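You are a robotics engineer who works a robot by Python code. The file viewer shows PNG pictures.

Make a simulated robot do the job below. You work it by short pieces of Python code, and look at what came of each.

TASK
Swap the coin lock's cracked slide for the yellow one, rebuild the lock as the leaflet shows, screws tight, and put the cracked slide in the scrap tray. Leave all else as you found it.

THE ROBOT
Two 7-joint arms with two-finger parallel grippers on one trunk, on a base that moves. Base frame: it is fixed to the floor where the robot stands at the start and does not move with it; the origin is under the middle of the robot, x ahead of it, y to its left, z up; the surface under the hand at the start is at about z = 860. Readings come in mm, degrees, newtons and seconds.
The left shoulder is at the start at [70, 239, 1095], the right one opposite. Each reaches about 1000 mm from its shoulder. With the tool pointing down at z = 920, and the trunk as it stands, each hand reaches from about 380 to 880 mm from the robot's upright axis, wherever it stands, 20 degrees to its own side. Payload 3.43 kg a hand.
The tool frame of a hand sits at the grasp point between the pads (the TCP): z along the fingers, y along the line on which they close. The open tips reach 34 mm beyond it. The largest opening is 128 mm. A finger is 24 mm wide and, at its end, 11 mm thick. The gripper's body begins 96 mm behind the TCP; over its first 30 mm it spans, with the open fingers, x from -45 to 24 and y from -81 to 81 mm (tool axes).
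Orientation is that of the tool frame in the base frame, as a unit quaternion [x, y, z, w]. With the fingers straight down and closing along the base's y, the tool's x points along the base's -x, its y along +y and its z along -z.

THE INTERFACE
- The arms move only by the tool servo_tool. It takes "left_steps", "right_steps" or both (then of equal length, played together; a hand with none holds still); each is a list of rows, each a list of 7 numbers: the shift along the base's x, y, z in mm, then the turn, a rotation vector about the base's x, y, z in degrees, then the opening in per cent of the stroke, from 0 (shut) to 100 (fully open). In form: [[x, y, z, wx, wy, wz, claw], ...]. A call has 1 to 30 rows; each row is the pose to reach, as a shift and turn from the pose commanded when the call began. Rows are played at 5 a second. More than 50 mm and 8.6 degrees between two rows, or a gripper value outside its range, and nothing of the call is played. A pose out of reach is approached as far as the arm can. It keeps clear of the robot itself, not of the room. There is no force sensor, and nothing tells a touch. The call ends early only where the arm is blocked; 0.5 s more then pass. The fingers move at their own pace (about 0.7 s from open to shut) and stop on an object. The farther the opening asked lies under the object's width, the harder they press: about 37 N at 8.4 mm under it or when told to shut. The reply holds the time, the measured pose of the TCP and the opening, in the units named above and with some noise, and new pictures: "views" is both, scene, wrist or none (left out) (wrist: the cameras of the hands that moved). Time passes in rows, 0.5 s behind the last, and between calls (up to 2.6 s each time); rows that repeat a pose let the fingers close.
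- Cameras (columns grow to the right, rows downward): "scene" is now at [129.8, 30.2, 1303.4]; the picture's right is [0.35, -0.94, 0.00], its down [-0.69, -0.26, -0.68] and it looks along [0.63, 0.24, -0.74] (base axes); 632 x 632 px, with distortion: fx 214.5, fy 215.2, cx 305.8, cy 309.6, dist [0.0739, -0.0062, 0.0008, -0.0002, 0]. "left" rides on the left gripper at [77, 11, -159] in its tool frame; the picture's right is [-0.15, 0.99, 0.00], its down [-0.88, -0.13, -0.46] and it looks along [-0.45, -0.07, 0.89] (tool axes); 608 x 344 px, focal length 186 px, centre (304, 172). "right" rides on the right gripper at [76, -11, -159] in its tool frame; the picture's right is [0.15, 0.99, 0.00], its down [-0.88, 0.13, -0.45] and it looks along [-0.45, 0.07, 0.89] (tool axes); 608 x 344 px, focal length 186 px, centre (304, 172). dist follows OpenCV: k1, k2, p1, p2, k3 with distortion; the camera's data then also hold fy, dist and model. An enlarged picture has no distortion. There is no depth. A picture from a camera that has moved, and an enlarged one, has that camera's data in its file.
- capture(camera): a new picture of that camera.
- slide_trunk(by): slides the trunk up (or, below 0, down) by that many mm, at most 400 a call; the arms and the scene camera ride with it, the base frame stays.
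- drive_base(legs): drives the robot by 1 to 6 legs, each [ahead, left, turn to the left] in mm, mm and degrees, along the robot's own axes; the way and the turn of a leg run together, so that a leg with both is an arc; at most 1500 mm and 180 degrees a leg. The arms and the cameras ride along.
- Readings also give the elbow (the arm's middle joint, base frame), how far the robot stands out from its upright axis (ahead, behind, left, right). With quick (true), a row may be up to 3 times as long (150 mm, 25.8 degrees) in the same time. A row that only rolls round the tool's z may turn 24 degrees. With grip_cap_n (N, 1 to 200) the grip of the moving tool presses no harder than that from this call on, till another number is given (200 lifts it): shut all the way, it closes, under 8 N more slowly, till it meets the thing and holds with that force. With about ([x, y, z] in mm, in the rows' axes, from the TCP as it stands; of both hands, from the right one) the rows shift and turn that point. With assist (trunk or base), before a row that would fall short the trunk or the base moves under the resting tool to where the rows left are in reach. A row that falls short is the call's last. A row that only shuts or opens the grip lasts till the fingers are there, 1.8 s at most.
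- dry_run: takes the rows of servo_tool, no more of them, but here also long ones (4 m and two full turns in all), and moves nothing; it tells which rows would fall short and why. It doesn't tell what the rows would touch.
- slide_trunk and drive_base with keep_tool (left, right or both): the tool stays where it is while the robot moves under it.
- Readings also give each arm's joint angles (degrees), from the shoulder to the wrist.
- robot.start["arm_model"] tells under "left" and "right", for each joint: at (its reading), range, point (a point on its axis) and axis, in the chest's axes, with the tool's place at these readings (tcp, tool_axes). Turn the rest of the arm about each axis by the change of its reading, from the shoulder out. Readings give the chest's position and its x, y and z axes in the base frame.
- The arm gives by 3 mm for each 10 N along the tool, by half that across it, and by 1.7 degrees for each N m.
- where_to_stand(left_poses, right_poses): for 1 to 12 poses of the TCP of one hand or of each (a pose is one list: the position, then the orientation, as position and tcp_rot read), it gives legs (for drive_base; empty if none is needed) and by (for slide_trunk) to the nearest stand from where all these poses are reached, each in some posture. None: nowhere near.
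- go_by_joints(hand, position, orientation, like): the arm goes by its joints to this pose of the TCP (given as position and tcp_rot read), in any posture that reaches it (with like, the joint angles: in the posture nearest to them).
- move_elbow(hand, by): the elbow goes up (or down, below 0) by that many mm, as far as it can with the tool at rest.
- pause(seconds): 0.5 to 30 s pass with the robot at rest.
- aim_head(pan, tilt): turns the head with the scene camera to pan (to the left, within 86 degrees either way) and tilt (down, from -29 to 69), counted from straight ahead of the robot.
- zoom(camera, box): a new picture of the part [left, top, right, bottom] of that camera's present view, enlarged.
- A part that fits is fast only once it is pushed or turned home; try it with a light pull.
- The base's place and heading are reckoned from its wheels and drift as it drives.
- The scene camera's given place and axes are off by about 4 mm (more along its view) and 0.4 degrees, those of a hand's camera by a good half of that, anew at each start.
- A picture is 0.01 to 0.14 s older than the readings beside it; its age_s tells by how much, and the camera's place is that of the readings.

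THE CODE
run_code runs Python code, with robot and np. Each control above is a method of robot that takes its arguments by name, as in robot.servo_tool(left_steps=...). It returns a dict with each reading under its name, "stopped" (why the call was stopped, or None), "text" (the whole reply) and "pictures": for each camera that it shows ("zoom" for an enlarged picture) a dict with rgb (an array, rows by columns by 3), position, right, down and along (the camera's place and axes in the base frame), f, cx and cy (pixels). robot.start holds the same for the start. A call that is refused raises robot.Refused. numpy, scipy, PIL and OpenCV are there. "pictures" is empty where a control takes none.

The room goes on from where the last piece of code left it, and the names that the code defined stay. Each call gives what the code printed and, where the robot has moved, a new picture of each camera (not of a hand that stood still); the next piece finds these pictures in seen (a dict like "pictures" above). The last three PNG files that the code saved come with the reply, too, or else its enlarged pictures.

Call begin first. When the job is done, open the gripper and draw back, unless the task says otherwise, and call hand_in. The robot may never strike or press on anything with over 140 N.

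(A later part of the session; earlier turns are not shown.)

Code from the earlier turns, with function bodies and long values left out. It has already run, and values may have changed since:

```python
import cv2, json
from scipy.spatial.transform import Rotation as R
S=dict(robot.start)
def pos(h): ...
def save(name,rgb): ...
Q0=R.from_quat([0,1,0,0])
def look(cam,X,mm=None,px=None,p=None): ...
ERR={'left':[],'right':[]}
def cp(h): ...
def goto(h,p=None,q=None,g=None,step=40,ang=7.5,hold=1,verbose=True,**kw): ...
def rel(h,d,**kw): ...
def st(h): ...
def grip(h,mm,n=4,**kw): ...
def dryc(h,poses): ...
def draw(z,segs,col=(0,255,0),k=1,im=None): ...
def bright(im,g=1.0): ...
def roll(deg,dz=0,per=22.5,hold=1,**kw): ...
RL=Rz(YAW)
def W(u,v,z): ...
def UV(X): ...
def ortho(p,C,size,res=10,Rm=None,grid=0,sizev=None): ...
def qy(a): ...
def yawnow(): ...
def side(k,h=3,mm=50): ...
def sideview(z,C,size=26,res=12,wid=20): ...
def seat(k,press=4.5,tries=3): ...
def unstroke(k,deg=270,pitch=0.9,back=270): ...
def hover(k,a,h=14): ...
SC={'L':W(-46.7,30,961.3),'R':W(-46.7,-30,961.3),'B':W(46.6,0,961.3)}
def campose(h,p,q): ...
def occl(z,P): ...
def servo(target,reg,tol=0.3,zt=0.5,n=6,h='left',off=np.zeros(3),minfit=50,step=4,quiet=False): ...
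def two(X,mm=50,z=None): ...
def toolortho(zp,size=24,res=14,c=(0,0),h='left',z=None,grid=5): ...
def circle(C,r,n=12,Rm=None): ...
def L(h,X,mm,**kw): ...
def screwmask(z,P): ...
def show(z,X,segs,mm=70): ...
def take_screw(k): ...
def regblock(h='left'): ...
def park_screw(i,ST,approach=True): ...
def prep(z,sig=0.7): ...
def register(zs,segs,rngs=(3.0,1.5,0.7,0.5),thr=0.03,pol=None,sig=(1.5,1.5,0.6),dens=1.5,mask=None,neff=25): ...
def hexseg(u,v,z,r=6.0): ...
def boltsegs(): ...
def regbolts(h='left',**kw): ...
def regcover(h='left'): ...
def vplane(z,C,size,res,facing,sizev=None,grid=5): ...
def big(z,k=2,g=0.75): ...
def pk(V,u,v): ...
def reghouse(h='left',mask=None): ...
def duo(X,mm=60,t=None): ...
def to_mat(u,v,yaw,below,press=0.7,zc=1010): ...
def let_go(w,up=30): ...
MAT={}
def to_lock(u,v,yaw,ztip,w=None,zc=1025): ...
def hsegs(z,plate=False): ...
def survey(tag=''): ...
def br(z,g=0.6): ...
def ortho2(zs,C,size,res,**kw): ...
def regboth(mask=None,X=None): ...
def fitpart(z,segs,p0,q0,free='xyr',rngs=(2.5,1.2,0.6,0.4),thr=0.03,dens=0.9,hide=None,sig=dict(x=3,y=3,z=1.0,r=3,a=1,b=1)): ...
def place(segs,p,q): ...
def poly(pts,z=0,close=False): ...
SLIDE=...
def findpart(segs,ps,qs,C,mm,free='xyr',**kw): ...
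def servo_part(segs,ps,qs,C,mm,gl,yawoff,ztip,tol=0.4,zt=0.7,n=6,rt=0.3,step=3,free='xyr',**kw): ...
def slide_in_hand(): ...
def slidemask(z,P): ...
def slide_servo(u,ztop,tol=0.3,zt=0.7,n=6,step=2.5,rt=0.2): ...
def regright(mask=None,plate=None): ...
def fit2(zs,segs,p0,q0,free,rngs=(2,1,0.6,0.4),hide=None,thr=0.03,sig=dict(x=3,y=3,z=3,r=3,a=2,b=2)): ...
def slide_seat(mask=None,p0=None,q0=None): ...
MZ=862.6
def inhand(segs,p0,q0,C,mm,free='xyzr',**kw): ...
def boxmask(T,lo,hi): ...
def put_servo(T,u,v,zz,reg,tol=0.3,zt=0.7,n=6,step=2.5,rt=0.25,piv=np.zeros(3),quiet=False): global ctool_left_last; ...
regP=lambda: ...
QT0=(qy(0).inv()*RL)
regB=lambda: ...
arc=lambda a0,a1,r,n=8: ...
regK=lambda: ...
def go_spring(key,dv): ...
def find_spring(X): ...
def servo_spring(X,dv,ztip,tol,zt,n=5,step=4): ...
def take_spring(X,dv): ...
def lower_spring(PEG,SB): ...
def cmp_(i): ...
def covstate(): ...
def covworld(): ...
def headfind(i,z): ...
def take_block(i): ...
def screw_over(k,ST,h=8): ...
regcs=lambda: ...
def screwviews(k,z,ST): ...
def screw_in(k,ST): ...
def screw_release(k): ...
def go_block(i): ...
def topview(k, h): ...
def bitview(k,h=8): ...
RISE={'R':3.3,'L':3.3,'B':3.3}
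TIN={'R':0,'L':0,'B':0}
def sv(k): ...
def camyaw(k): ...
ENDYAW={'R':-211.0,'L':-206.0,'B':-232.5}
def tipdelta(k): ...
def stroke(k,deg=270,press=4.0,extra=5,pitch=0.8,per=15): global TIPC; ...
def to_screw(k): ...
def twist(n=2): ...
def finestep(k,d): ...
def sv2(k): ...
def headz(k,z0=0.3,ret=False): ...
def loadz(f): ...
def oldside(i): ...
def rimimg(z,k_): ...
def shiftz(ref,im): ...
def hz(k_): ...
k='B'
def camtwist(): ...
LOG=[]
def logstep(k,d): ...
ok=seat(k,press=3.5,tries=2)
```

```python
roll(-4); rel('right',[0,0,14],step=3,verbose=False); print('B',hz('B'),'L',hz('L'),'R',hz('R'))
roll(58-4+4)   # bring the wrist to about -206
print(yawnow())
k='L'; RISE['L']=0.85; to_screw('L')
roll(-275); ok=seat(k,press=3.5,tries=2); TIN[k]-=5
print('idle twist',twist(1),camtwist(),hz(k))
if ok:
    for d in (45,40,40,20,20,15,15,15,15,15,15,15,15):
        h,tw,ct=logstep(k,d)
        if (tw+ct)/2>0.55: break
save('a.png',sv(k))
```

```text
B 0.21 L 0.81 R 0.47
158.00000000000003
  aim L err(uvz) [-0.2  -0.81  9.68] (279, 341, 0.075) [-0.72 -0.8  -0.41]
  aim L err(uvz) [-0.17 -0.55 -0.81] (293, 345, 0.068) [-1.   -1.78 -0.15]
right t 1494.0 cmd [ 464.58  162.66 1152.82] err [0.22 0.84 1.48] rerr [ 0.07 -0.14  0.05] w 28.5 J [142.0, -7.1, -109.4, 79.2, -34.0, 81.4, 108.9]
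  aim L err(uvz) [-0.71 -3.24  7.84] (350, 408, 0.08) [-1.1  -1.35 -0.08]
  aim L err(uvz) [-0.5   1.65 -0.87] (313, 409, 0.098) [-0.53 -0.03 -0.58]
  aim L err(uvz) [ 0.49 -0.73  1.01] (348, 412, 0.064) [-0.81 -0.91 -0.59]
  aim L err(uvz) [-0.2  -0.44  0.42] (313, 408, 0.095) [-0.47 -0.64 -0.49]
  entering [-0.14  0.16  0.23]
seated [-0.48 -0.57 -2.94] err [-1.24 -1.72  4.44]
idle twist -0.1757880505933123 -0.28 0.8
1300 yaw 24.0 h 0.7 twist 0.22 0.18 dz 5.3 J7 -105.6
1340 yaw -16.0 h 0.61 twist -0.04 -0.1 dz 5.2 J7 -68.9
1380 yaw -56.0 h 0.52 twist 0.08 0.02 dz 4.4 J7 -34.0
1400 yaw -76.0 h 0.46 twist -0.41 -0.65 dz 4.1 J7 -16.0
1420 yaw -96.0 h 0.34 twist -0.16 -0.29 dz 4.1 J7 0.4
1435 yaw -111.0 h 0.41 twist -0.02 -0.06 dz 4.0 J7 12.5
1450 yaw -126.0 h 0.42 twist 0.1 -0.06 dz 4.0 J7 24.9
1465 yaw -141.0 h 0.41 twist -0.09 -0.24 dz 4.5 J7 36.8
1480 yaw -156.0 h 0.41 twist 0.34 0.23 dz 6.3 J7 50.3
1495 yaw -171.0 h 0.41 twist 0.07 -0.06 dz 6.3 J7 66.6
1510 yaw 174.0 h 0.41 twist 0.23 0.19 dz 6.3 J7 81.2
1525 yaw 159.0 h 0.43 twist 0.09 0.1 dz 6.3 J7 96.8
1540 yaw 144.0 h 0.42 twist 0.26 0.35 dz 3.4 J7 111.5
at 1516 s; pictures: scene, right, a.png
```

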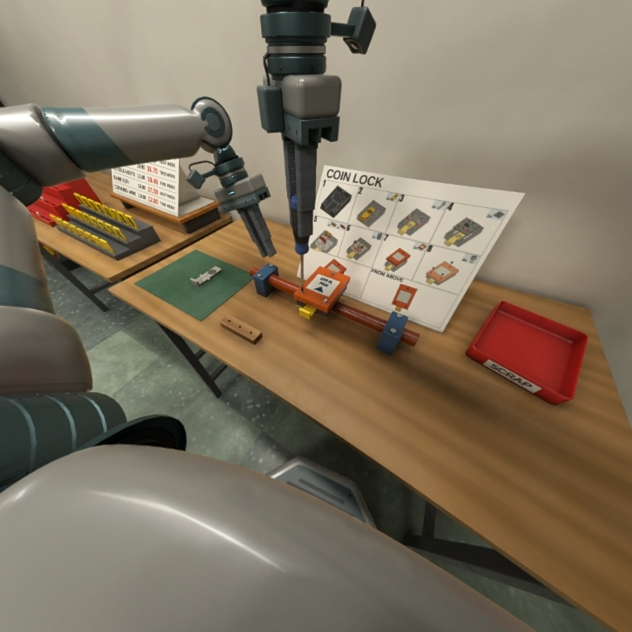

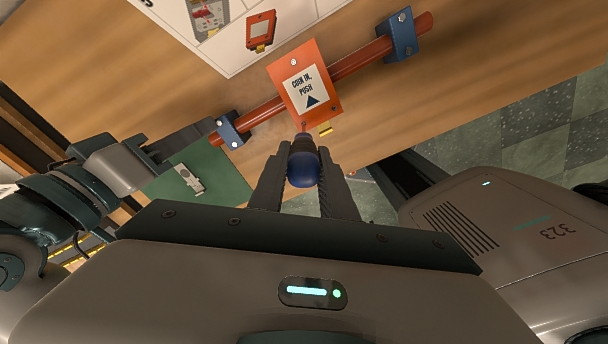

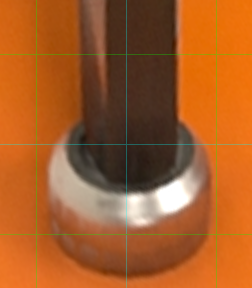

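```python
for i in range(6):
    h,tw,ct=logstep(k,10)
    if (tw+ct)/2>0.6 or S['right_joint angles'][6]>157: break
save('a.png',sv(k))
```

```text
1550 yaw 134.0 h 0.43 twist 0.21 0.15 dz 3.4 J7 122.1
1560 yaw 124.0 h 0.41 twist 0.08 0.03 dz 3.4 J7 131.2
1570 yaw 114.0 h 0.43 twist 0.23 0.18 dz 5.3 J7 139.1
1580 yaw 104.0 h 0.43 twist 0.4 0.47 dz 5.2 J7 146.8
1590 yaw 94.0 h 0.43 twist 0.67 0.73 dz 4.0 J7 154.3
at 1520 s; pictures: scene, right, a.png
```

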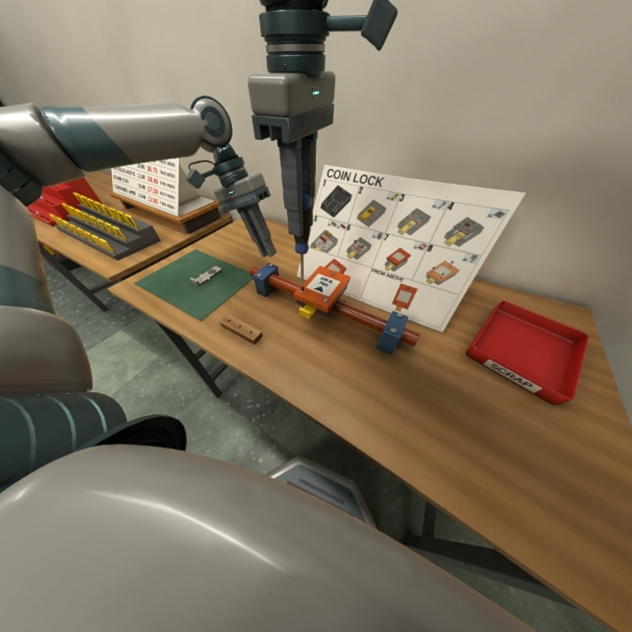

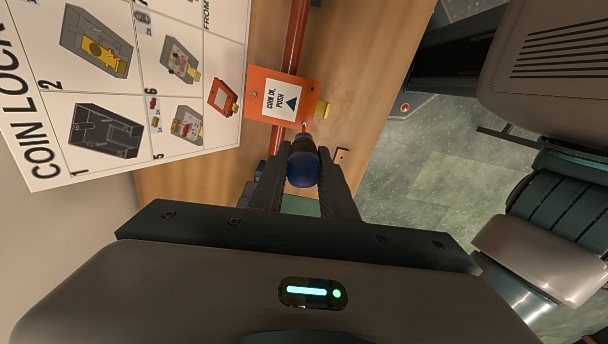

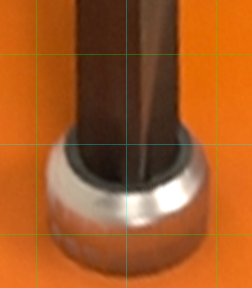

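```python
roll(-4); rel('right',[0,0,14],step=3,verbose=False); ENDYAW['L']=-266.0
roll(-51); print(yawnow())
k='R'; RISE['R']=0.7; to_screw('R')
roll(-275); ok=seat(k,press=3.5,tries=2); TIN[k]-=5
print('idle twist',twist(1),camtwist(),hz(k))
if ok:
    for d in (35,30,20,20,20,20,20,20,15,15,15,10,10,10,10,10,10,10):
        h,tw,ct=logstep(k,d)
        if (tw+ct)/2>0.6 and TIN[k]>1570: break
save('a.png',sv(k))
```

```text
149.00000000000003
  aim R err(uvz) [-1.79 -2.75  8.9 ] (294, 365, 0.066) [ 0.07 -1.06  0.79]
  aim R err(uvz) [ 0.65 -0.38  0.19] (280, 357, 0.054) [-0.28 -0.78  0.49]
right t 1526.4 cmd [ 455.34  105.29 1153.6 ] err [-1.44 -0.29  1.2 ] rerr [-0.23 -0.28 -0.02] w 28.5 J [145.6, -0.1, -112.3, 89.5, -32.7, 78.0, 112.9]
  aim R err(uvz) [1.09 0.88 8.74] (233, 316, 0.058) [ 0.58 -0.26 -0.71]
  aim R err(uvz) [ 0.09 -1.25  0.08] (221, 306, 0.041) [-0.35 -0.19 -0.39]
  aim R err(uvz) [-0.33  0.25  0.1 ] (230, 309, 0.049) [ 0.27 -0.82 -0.63]
  entering [-0.2   0.68 -0.66]
seated [-0.28 -0.59 -3.25] err [-1.77 -1.2   3.74]
idle twist -0.35315709757855707 -0.37 0.52
1380 yaw 29.0 h 0.44 twist -0.03 0.05 dz 4.7 J7 -106.6
1410 yaw -1.0 h 0.44 twist -0.26 -0.09 dz 4.6 J7 -79.3
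1430 yaw -21.0 h 0.39 twist -0.13 -0.17 dz 4.6 J7 -62.1
1450 yaw -41.0 h 0.37 twist -0.18 -0.17 dz 3.7 J7 -43.9
1470 yaw -61.0 h 0.36 twist -0.19 -0.21 dz 4.4 J7 -27.0
1490 yaw -81.0 h 0.36 twist 0.21 0.19 dz 4.4 J7 -10.4
1510 yaw -101.0 h 0.3 twist 0.07 0.02 dz 4.4 J7 6.2
1530 yaw -121.0 h 0.31 twist 0.08 0.03 dz 4.4 J7 22.6
1545 yaw -136.0 h 0.31 twist 0.28 0.19 dz 4.4 J7 34.2
1560 yaw -151.0 h 0.28 twist 0.43 0.36 dz 4.9 J7 45.8
1575 yaw -166.0 h 0.23 twist 0.11 0.11 dz 4.2 J7 60.9
1585 yaw -176.0 h 0.22 twist 0.48 0.42 dz 4.2 J7 70.6
1595 yaw 174.0 h 0.24 twist 0.35 0.36 dz 4.2 J7 79.7
1605 yaw 164.0 h 0.23 twist 0.54 0.51 dz 4.2 J7 90.2
1615 yaw 154.0 h 0.22 twist 0.56 0.56 dz 4.2 J7 100.4
1625 yaw 144.0 h 0.22 twist 0.62 0.74 dz 4.2 J7 109.5
at 1548 s; pictures: scene, right, a.png
```

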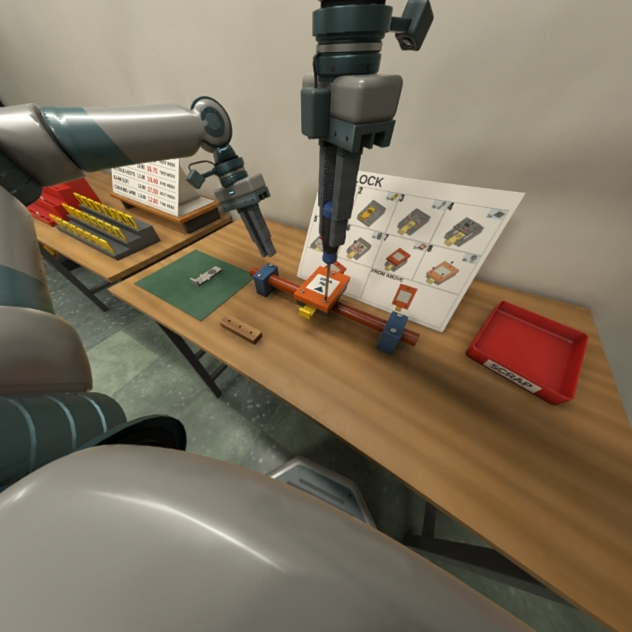

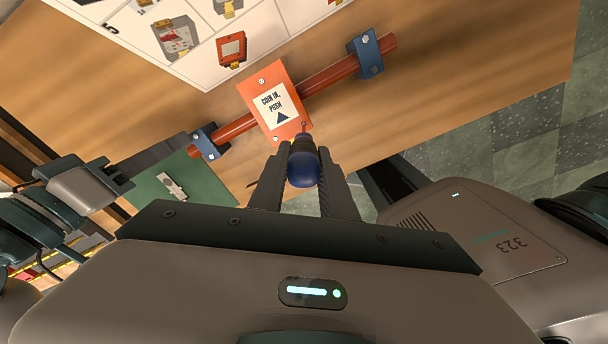

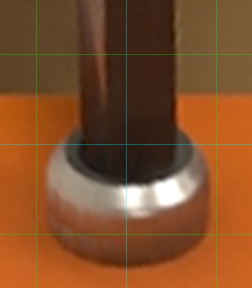

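```python
roll(-4); rel('right',[0,0,14],step=3,verbose=False); rel('right',[0,0,25],step=10,verbose=False)
goto('right',W(-70,-280,1180),qy(-200),step=30)
print({k_:hz(k_) for k_ in 'LRB'})
ims=[sideview(br(side(k_,h=0,mm=40),0.8),SC[k_],14,26,13) for k_ in 'LRB']
zz=L('left',W(-15,0,945),230)
save('a.png',np.hstack(ims)); save('b.png',big(zz,2))
goto('left',W(0,200,1050),qy(0),step=25,verbose=False)
goto('left',W(-10,0,1050),qy(0),g=100,step=25,verbose=False); goto('left',W(0,0,1016),step=15,verbose=False)
covworld()
save('c.png',np.hstack([look('scene',W(-20,0,945),200)['rgb'],cv2.resize(bright(ortho(regcover(),W(0,0,957.8),126.4,5,sizev=100),0.8),(500,632))]))
```

```text
right t 1553.6 cmd [ 383.71 -137.89 1180.  ] err [ 0.59 -0.41  0.4 ] rerr [-0.28 -0.16 -0.07] w 28.5 J [153.6, 33.5, -112.1, 117.1, -37.2, 85.5, 101.3]
{'L': 0.4, 'R': 0.16, 'B': 0.29}
cover at [ -0.     0.57 957.65] {'x': {'x': 0.1, 'y': 0.56, 'z': -0.15, 'r': 0.05, 'a': 0.17, 'b': -0.07}, 'fit': (629, 728, 0.033)}
at 1559 s; pictures: scene, right, left, a.png, b.png, c.png
```

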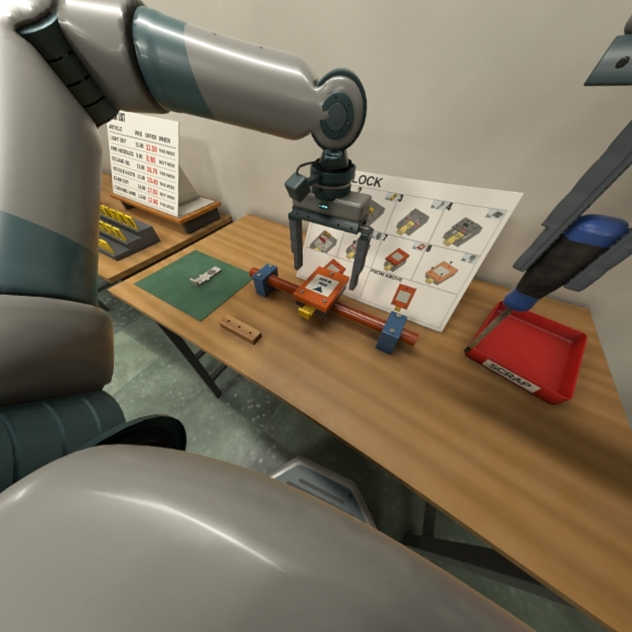

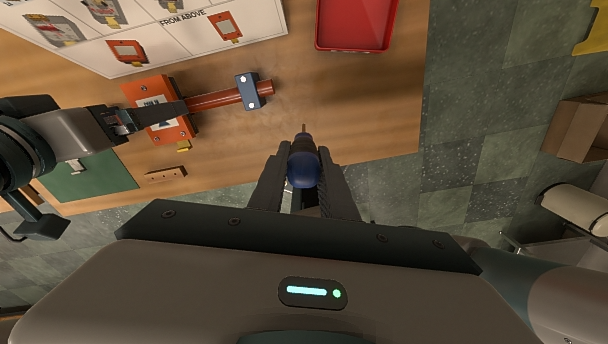

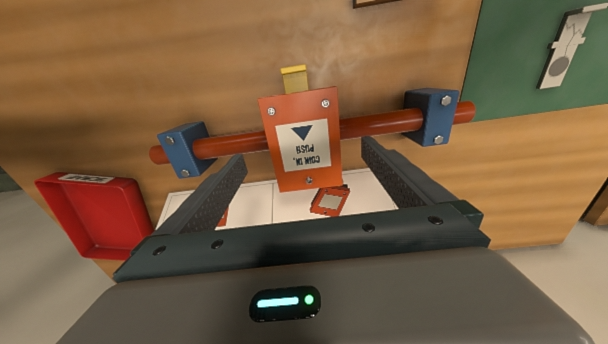

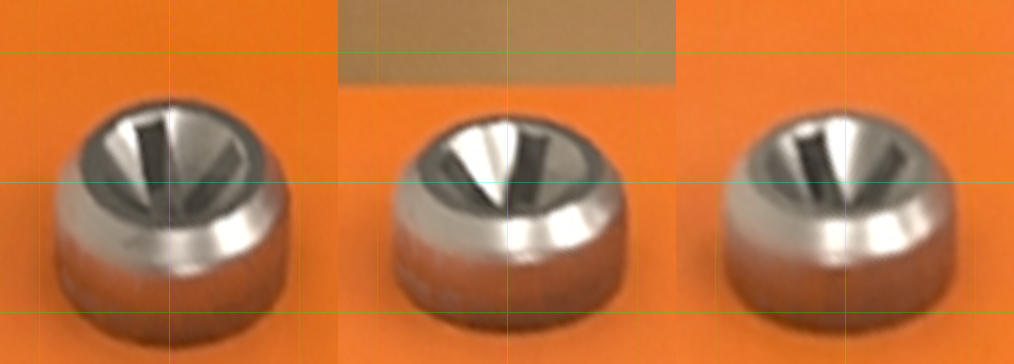

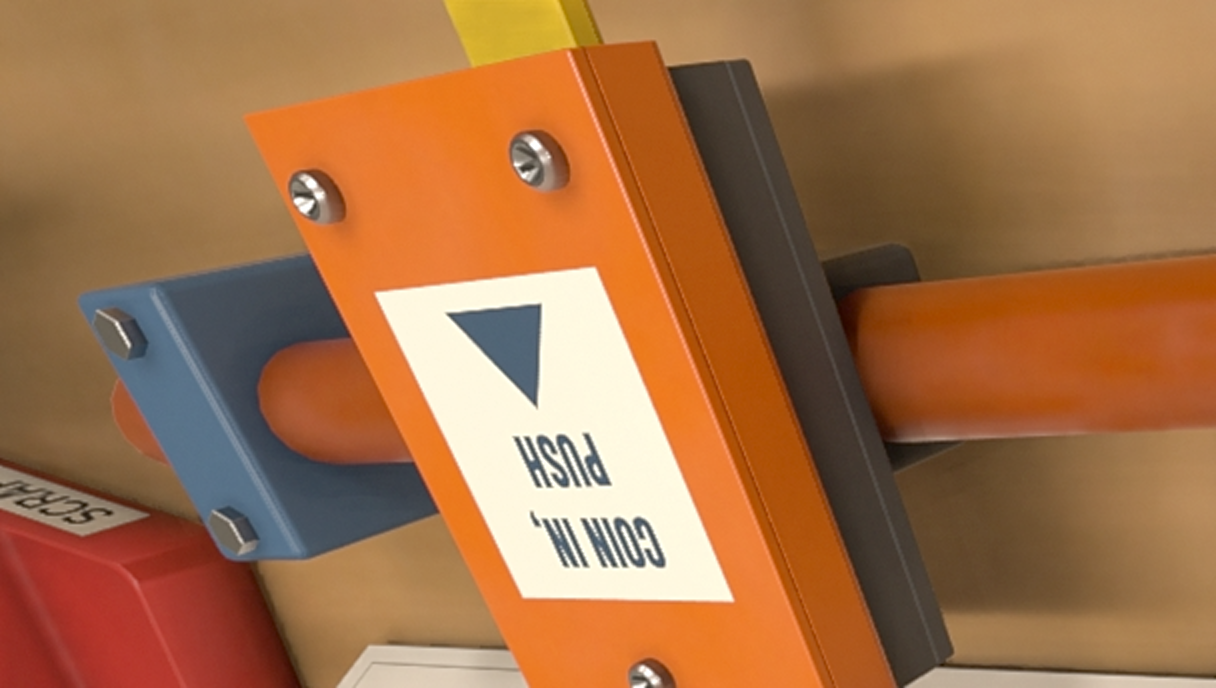

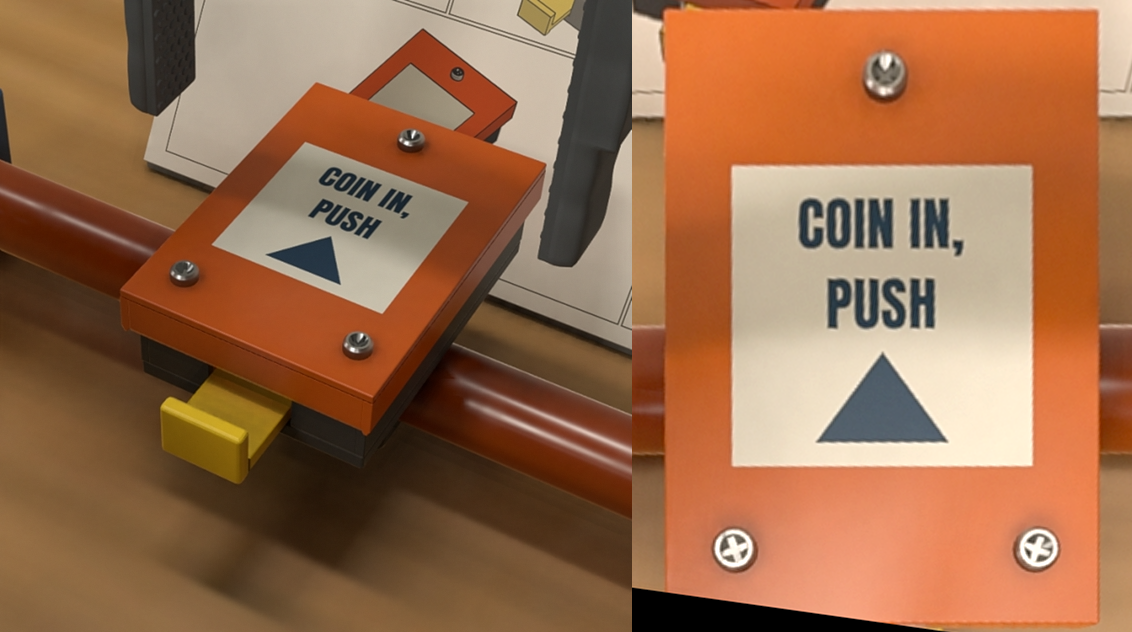

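```python
goto('left',[*cp('left')[:2],1050],verbose=False)
goto('left',W(-90,374,1050),qy(0),g=38/1.28,step=35)
goto('right',[440,-300,1170],qy(-180+10.67),step=30)
zT=L('right',[545,-300,875],420)
a=ortho(zT,[545,-300,889],260,3,R.identity(),grid=20,sizev=260); b=ortho(zT,[545,-300,862],260,3,R.identity(),grid=20,sizev=260)
save('a.png',np.hstack([a,b]))
zS=look('scene',[545,-300,875],300)
a=ortho(zS,[545,-300,889],260,3,R.identity(),grid=20,sizev=260); b=ortho(zS,[545,-300,862],260,3,R.identity(),grid=20,sizev=260)
save('b.png',np.hstack([a,b]))
print(MAT['cracked'],len(SLIDE)); 
for a_,b_ in SLIDE: print(a_,b_)
```

```text
left t 1564.0 cmd [ 485.15  508.5  1050.  ] err [-0.05 -2.3   1.7 ] rerr [-0.02 -0.23  0.12] w 51.8 J [131.7, 73.5, -110.0, 104.0, 105.9, -106.5, 20.2]
right t 1566.5 cmd [ 440. -300. 1170.] err [-0.1 -1.9  1.6] rerr [-0.11 -0.11 -0.11] w 28.5 J [145.5, 52.9, -109.5, 111.9, -50.9, 102.2, 57.7]
(array([485.15, 508.5 , 898.43]), Rotation.from_matrix(array([[ 0.98, -0.19, -0.  ],
                            [-0.19, -0.98, -0.  ],
                            [-0.  ,  0.  , -1.  ]]))) 35
[-47.1  20.    0. ] [-47.1  14.    0. ]
[-47.1  14.    0. ] [ 5.4 14.   0. ]
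[ 5.4 14.   0. ] [  5.4 -14.    0. ]
[  5.4 -14.    0. ] [-47.1 -14.    0. ]
[-47.1 -14.    0. ] [-47.1 -20.    0. ]
[-47.1 -20.    0. ] [-53.9 -20.    0. ]
[-53.9 -20.    0. ] [-53.9 -14.    0. ]
[-53.9 -14.    0. ] [-80. -14.   0.]
[-47.1  20.    0. ] [-53.9  20.    0. ]
[-53.9  20.    0. ] [-53.9  14.    0. ]
[-53.9  14.    0. ] [-80.  14.   0.]
[-9.3  0.   0. ] [-9.73  3.26  0.  ]
[-9.73  3.26  0.  ] [-10.98   6.3    0.  ]
[-10.98   6.3    0.  ] [-12.99   8.91   0.  ]
[-12.99   8.91   0.  ] [-15.6   10.92   0.  ]
[-15.6   10.92   0.  ] [-18.64  12.17   0.  ]
[-18.64  12.17   0.  ] [-21.9  12.6   0. ]
[-21.9  12.6   0. ] [-25.16  12.17   0.  ]
[-25.16  12.17   0.  ] [-28.2   10.92   0.  ]
[-28.2   10.92   0.  ] [-30.81   8.91   0.  ]
[-30.81   8.91   0.  ] [-32.82   6.3    0.  ]
[-32.82   6.3    0.  ] [-34.07   3.26   0.  ]
[-34.07   3.26   0.  ] [-34.5   0.    0. ]
[-34.5   0.    0. ] [-34.07  -3.26   0.  ]
[-34.07  -3.26   0.  ] [-32.82  -6.3    0.  ]
[-32.82  -6.3    0.  ] [-30.81  -8.91   0.  ]
[-30.81  -8.91   0.  ] [-28.2  -10.92   0.  ]
[-28.2  -10.92   0.  ] [-25.16 -12.17   0.  ]
[-25.16 -12.17   0.  ] [-21.9 -12.6   0. ]
[-21.9 -12.6   0. ] [-18.64 -12.17   0.  ]
[-18.64 -12.17   0.  ] [-15.6  -10.92   0.  ]
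[-15.6  -10.92   0.  ] [-12.99  -8.91   0.  ]
[-12.99  -8.91   0.  ] [-10.98  -6.3    0.  ]
[-10.98  -6.3    0.  ] [-9.73 -3.26  0.  ]
[-9.73 -3.26  0.  ] [-9.3 -0.   0. ]
at 1566 s; pictures: scene, right, left, a.png, b.png
```

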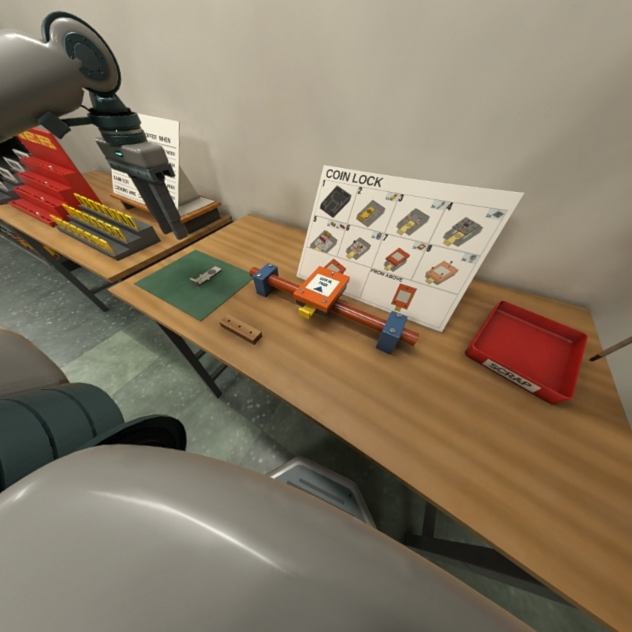

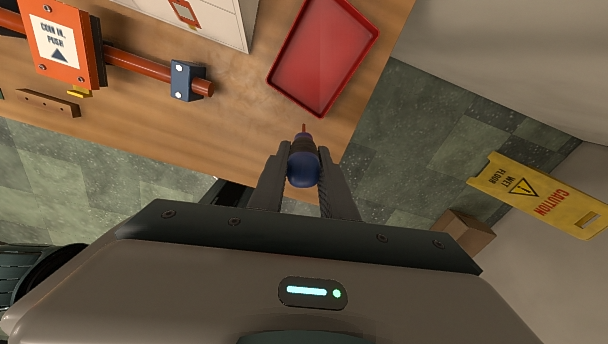

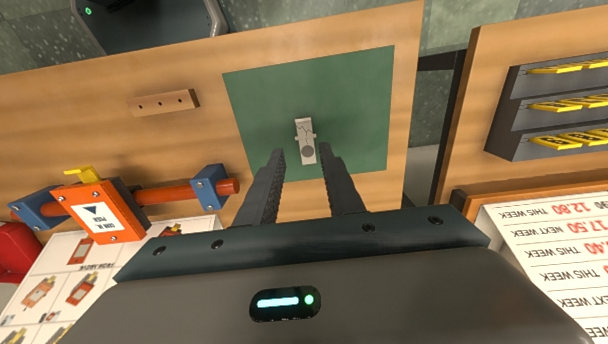

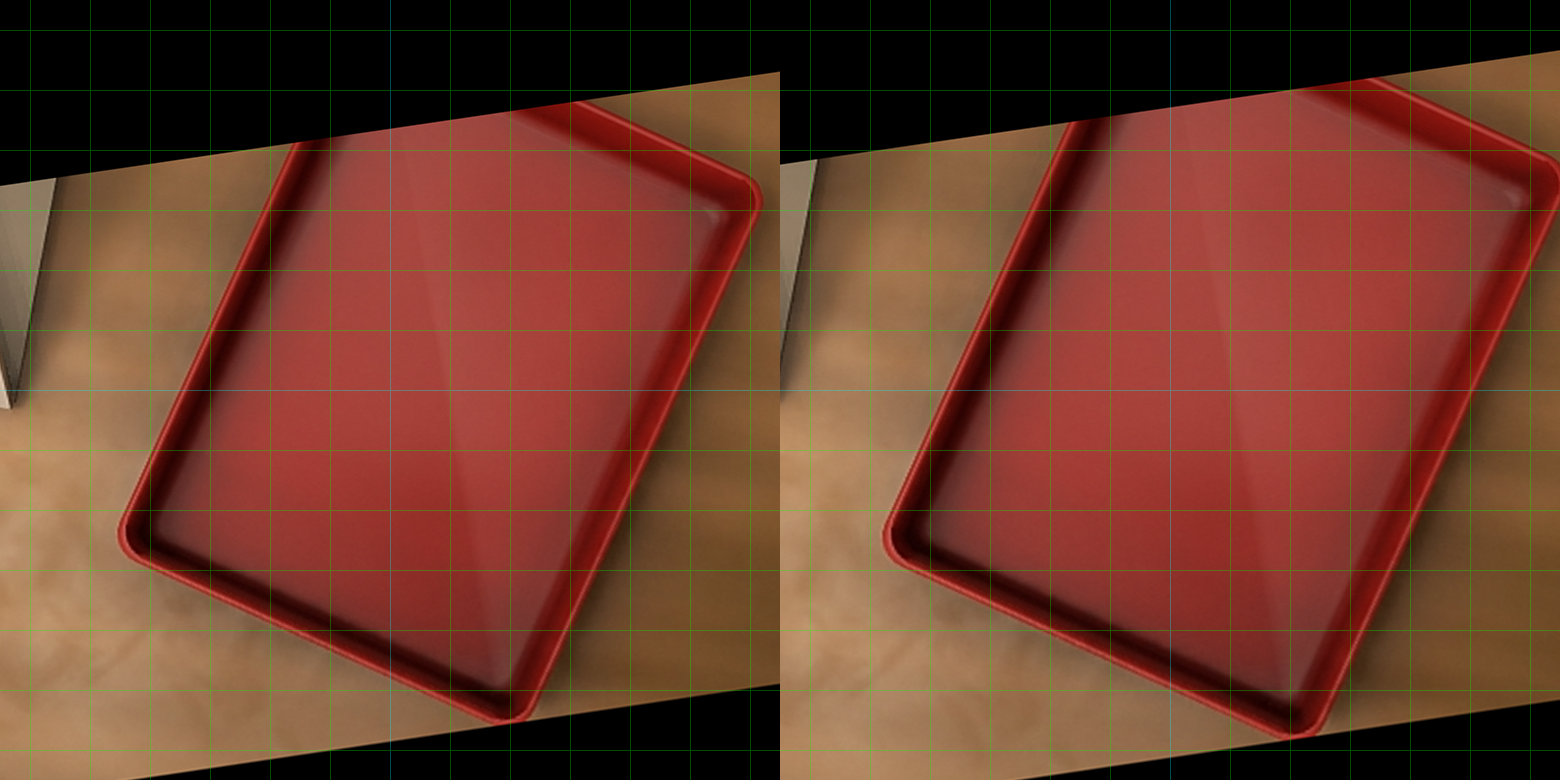

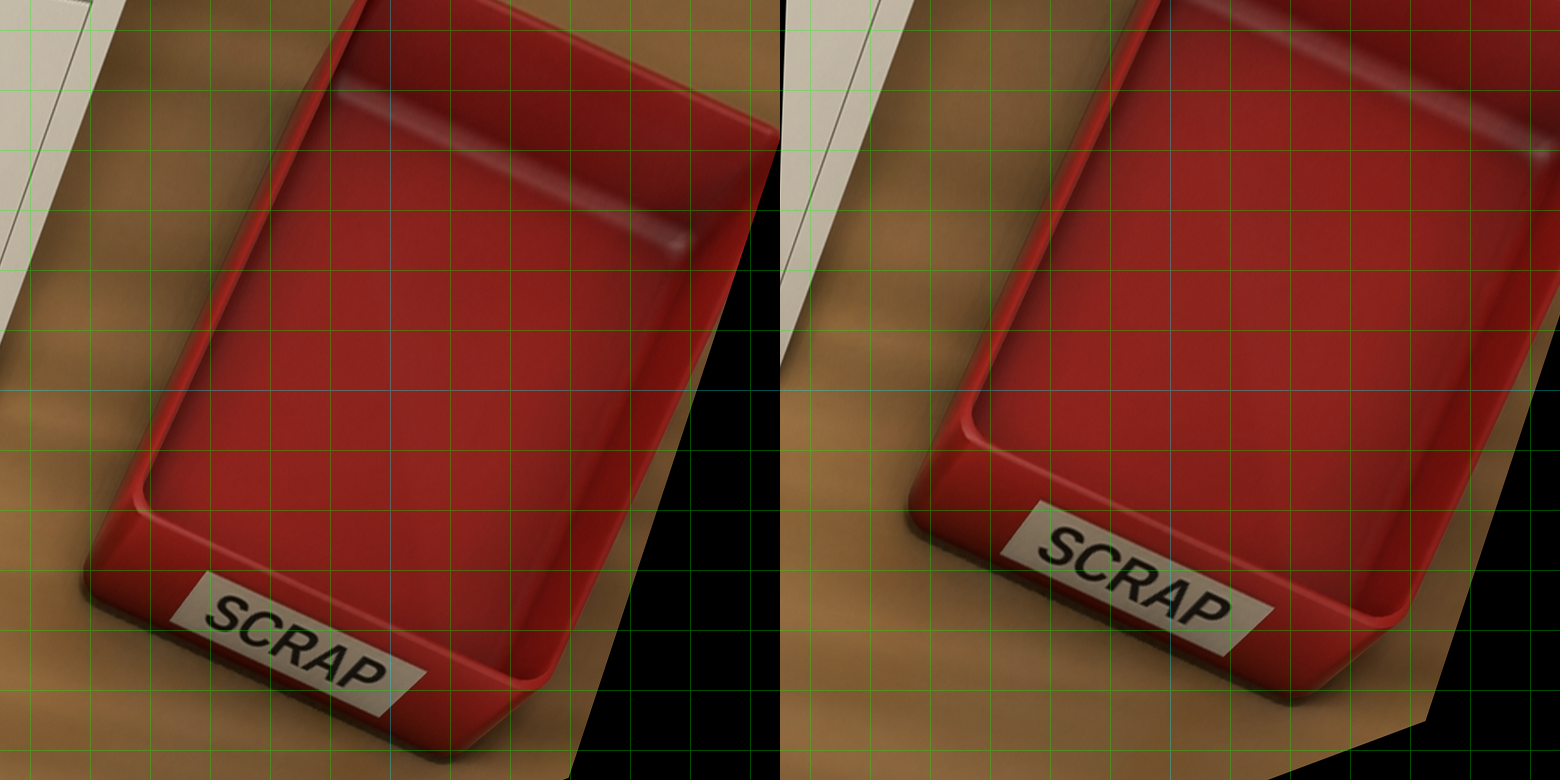

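```python
goto('right',[400,-560,1150],qy(-180+10.67),step=30)
goto('left',W(-50,374,960),qy(0),g=44/1.28,step=25)
ps=W(-14.5,374,MZ+5.5); qs=RL
z,ps,qs,info=findpart(SLIDE,ps,qs,np.array([-40,0,0]),200,'xyr',rngs=(5,2.5,1.2,0.6,0.4)); print(UV(ps),info)
save('a.png',draw(br(z,0.8),place(SLIDE,ps,qs),k=2))
for a in (-14.3,-60,-104.3):
    print(a,dryc('left',[(W(-50,374,1040),qy(0)),([470,0,1040],qy(a)),([535,-308,1040],qy(a)),([535,-308,898],qy(a))]))
```

```text
time_s: 1569.5
left_position: [485.3, 505.1, 1052.4]
left_tcp_rot: [0.093, 0.996, -0.001, -0.001]
left_width: 38.3
left_joint angles: [131.5, 73.4, -109.8, 103.6, 106.1, -106.7, 20.0]
left_elbow: [188.7, 641.2, 1183.9]
right_position: [402.8, -534.0, 1154.6]
right_tcp_rot: [1.0, -0.002, 0.001, 0.0]
right_width: 28.5
right_joint angles: [168.7, 73.0, -135.5, 102.7, -64.3, 115.9, 27.2]
right_elbow: 
resync right [ 2.8 26.   4.6] [-0.   -0.11 -0.23]
right t 1569.5 cmd [ 402.8 -534.  1154.6] err [0. 0. 0.] rerr [0. 0. 0.] w 28.5 J [168.7, 73.0, -135.5, 102.7, -64.3, 115.9, 27.2]
left t 1571.7 cmd [524.46 501.1  960.  ] err [ 1.64 -1.3   0.9 ] rerr [-0.1   0.12  0.12] w 44.2 J [122.7, 71.6, -114.3, 102.7, 101.2, -94.4, 18.9]
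[-14.33 373.76 868.1 ] {'x': {'x': 0.13, 'y': -0.26, 'r': 0.17}, 'fit': (270, 315, 0.103)}
-14.3 left hand would fall short: row 3, 4 (row 3: the arm would meet the robot's body; short by 39.0 mm and 0.0 degrees; no clear posture reaches the last pose from here; it does with the base 0.0 mm ahead and -100.0 to the left; it does with the tool turned by [-14.0, 6.0, 0.0] degrees about the base axes; with assist the robot looks for a place from which the rows are in reach)
-60 left hand would fall short: row 3, 4 (row 3: joint 2 at its end (1 is at the shoulder); short by 34.0 mm and 0.0 degrees; no clear posture reaches the last pose from here; it does with the base 0.0 mm ahead and -100.0 to the left; it does with the tool turned by [-6.0, -14.0, 0.0] degrees about the base axes; with assist the robot looks for a place from which the rows are in reach)
-104.3 left hand would fall short: row 3, 4 (row 3: joint 2 at its end (1 is at the shoulder); short by 31.0 mm and 0.0 degrees; no clear posture reaches the last pose from here; it does with the base 0.0 mm ahead and -100.0 to the left; it does with the tool turned by [-6.0, -14.0, 0.0] degrees about the base axes; with assist the robot looks for a place from which the rows are in reach)
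at 1572 s; pictures: scene, right, left, a.png
```

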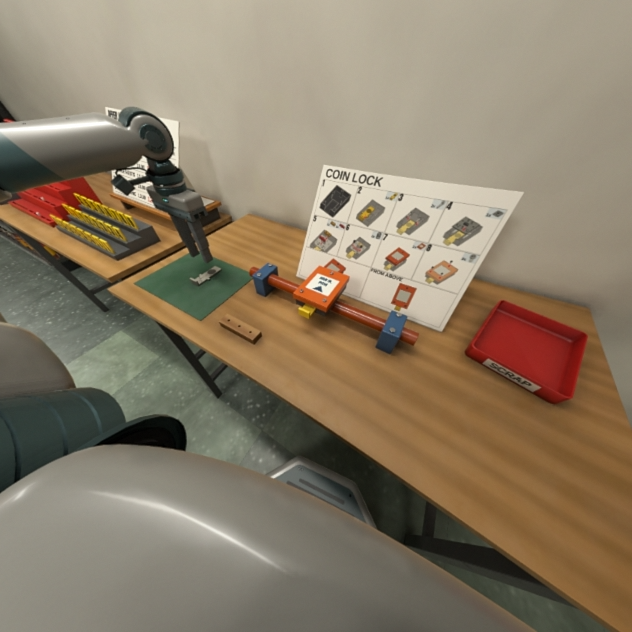

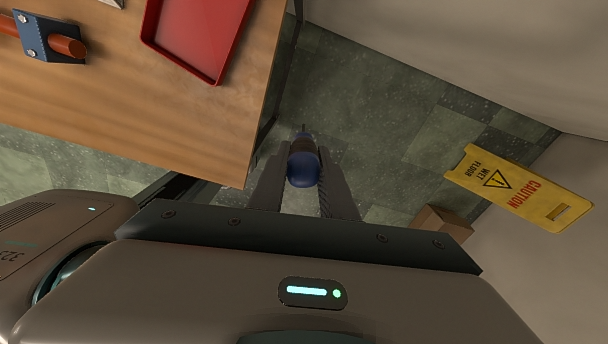

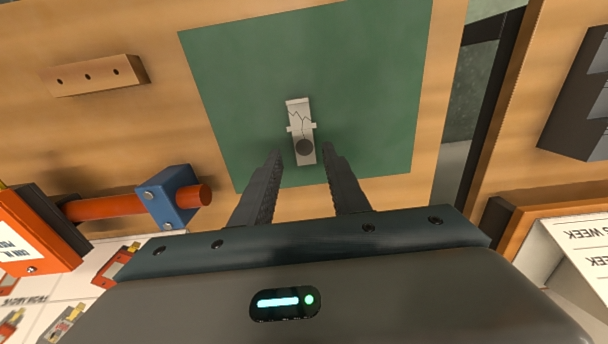

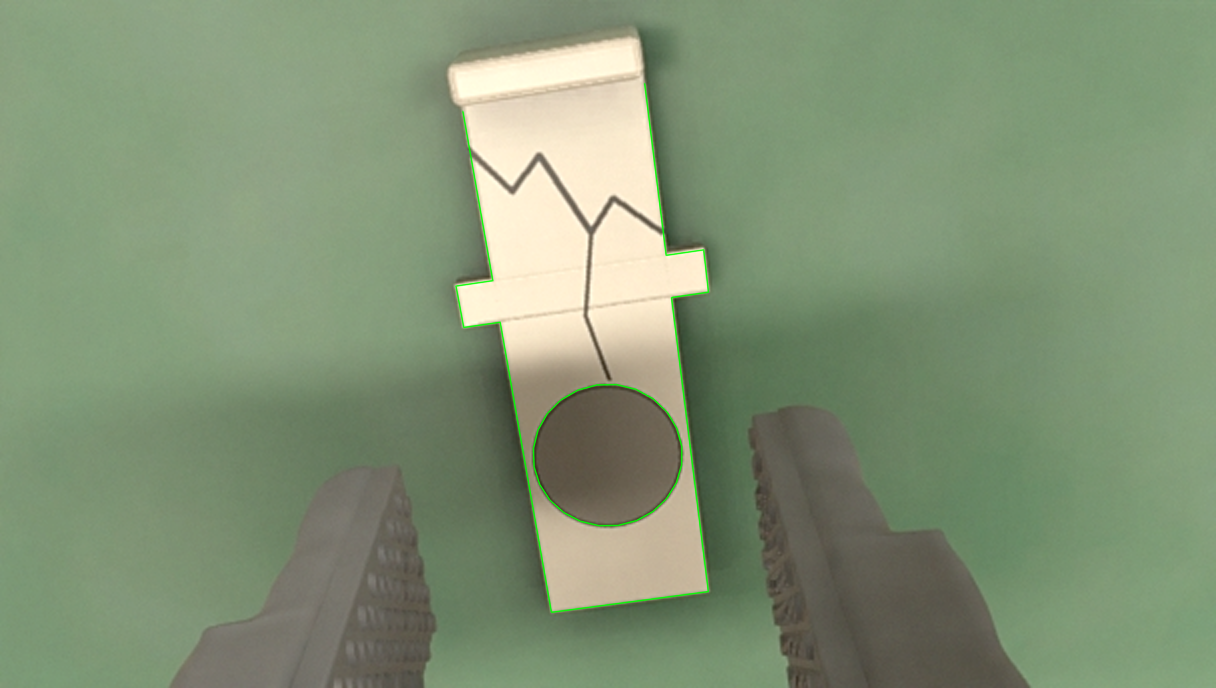

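```python
for uv,a in (((-75,-110),-90),((-75,-110),0),((-85,-120),-60)):
    print(uv,a,'L',dryc('left',[(W(-50,374,1040),qy(0)),(W(*uv,1040),qy(a)),(W(*uv,895),qy(a))]))
    for b in (a,a-180):
        print('   R',b,dryc('right',[([420,-300,1100],qy(-150)),(W(*uv,1040),qy(b)),(W(*uv,895),qy(b))]))
```

```text
(-75, -110) -90 L every row is in reach
   R -90 every row is in reach
   R -270 every row is in reach
(-75, -110) 0 L every row is in reach
   R 0 every row is in reach
   R -180 every row is in reach
(-85, -120) -60 L every row is in reach
   R -60 every row is in reach
   R -240 every row is in reach
at 1572 s; pictures: scene
```

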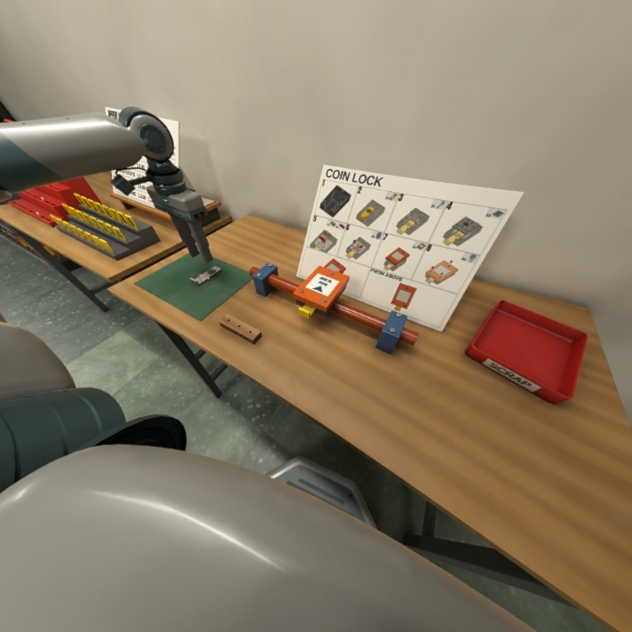

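```python
goto('left',ps+qs.apply([-32,0,0])+[0,0,34+15],qs*Q0,step=15,verbose=False)
z,ps,qs=servo_part(SLIDE,ps,qs,np.array([-40,0,0]),200,(-32,0),0,MZ+8,tol=0.8,zt=1.2,rt=0.6,n=3)
e=np.mean(ERR['left'][-3:],0); print(e[:3])
goto('left',[*cp('left')[:2],MZ+34+0.9-e[2]],step=2,verbose=False)
grip('left',0,n=7,grip_cap_n=25); st('left')
rel('left',[0,0,8],step=2,verbose=False); rel('left',[0,0,30],step=8,verbose=False)
zt,pt,qt=inhand(SLIDE,[-32,0,29.4],QT0,[8,0,29],200,free='xyzrb')
save('a.png',draw(br(zt,0.8),place(SLIDE,pt,qt),k=2)); save('b.png',look('scene',cp('left')+[0,0,-34],150)['rgb']); st('left')
```

```text
part err [ 1.51 -1.21 14.14] rot [ 0.06 -0.12  0.01] (196, 315, 0.177)
  part err [-0.29  0.4  -1.3 ] rot [ 0.03 -0.01 -0.04] (254, 315, 0.139)
  part err [-0.45  0.39 -1.36] rot [ 0.03 -0.02 -0.03] (243, 315, 0.146)
[ 0.67 -1.79 -0.6 ]
left t 1577.7 cmd [526.91 501.22 898.1 ] err [-1.31 -1.12  1.3 ] rerr [ 0.09 -0.24 -0.06] w 27.0 J [117.5, 72.6, -117.1, 104.6, 97.3, -87.1, 19.4]
in hand [-31.47  -0.    29.68] [0.   0.16 0.16] {'x': {'x': 0.53, 'y': -0.0, 'z': 0.28, 'r': 0.16, 'b': 0.16}, 'fit': (184, 224, 0.061)}
left t 1580.1 cmd [526.91 501.22 936.1 ] err [ 0.69 -0.82  0.8 ] rerr [ 0.09 -0.24 -0.06] w 27.0 J [119.9, 72.0, -114.6, 103.6, 99.2, -91.6, 19.2]
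at 1580 s; pictures: scene, left, a.png, b.png
```

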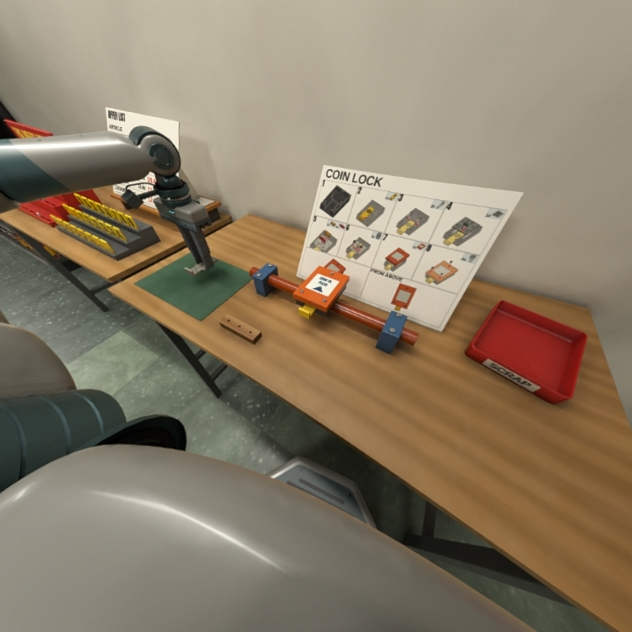

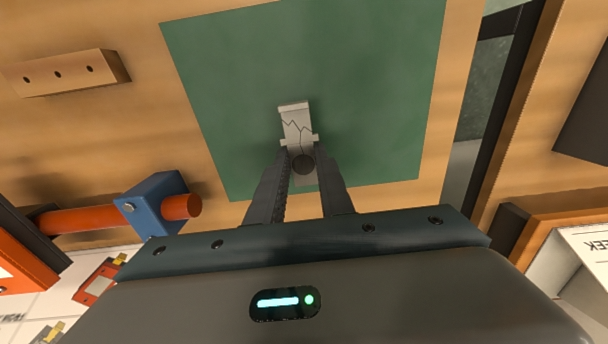

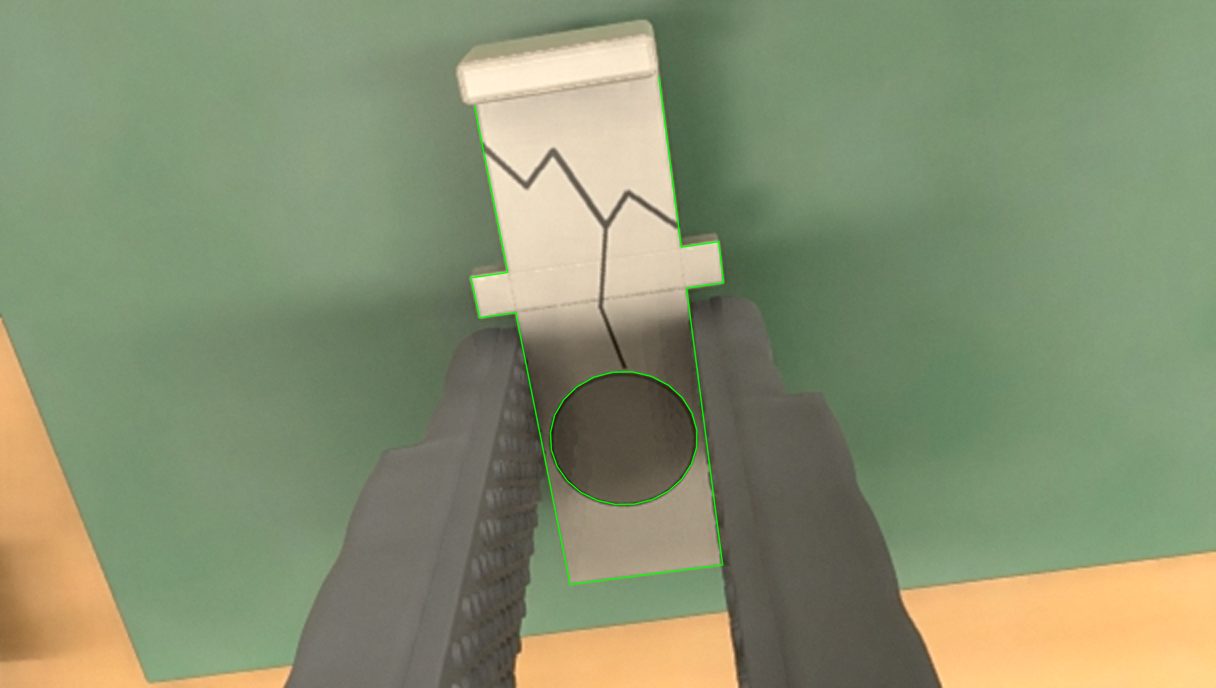

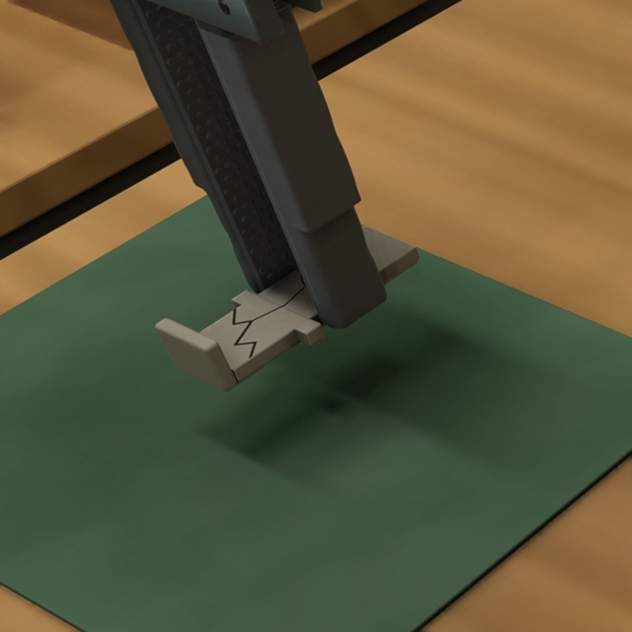

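```python
goto('left',[*cp('left')[:2],1030],step=20,verbose=False)
goto('left',W(-80,100,1030),qy(-45),step=30,verbose=False)
goto('left',W(-80,-110,1030),qy(-90),step=30)
goto('left',W(-80,-110,910),step=20)
for zc_ in (903,899,897,895.5,894.2):
    goto('left',W(-80,-110,zc_),step=1.5,verbose=False); print(zc_,pos('left')[2]-zc_)
save('b.png',look('scene',cp('left')+[0,0,-34],150)['rgb'])
zt,pt,qt=inhand(SLIDE,pt,qt,[8,0,29],200,free='xyzrb')
```

```text
left t 1586.5 cmd [ 405.36   31.02 1030.  ] err [ 2.04 -2.32  0.5 ] rerr [-0.34 -0.13  0.12] w 27.0 J [120.9, 22.0, -93.1, 122.9, 118.5, -81.8, -2.3]
left t 1589.0 cmd [405.36  31.02 910.  ] err [-0.86 -3.02  0.3 ] rerr [-0.16  0.02  0.12] w 27.0 J [111.0, 19.8, -101.9, 129.2, 102.6, -74.1, 5.2]
903 1.6000000000000227
899 0.2999999999999545
897 0.7000000000000455
895.5 1.2999999999999545
894.2 2.5
in hand [-31.4   -0.2   29.58] [ 0.    0.13 -0.19] {'x': {'x': 0.06, 'y': -0.2, 'z': -0.1, 'r': -0.19, 'b': 0.13}, 'fit': (189, 223, 0.031)}
at 1593 s; pictures: scene, left, b.png
```

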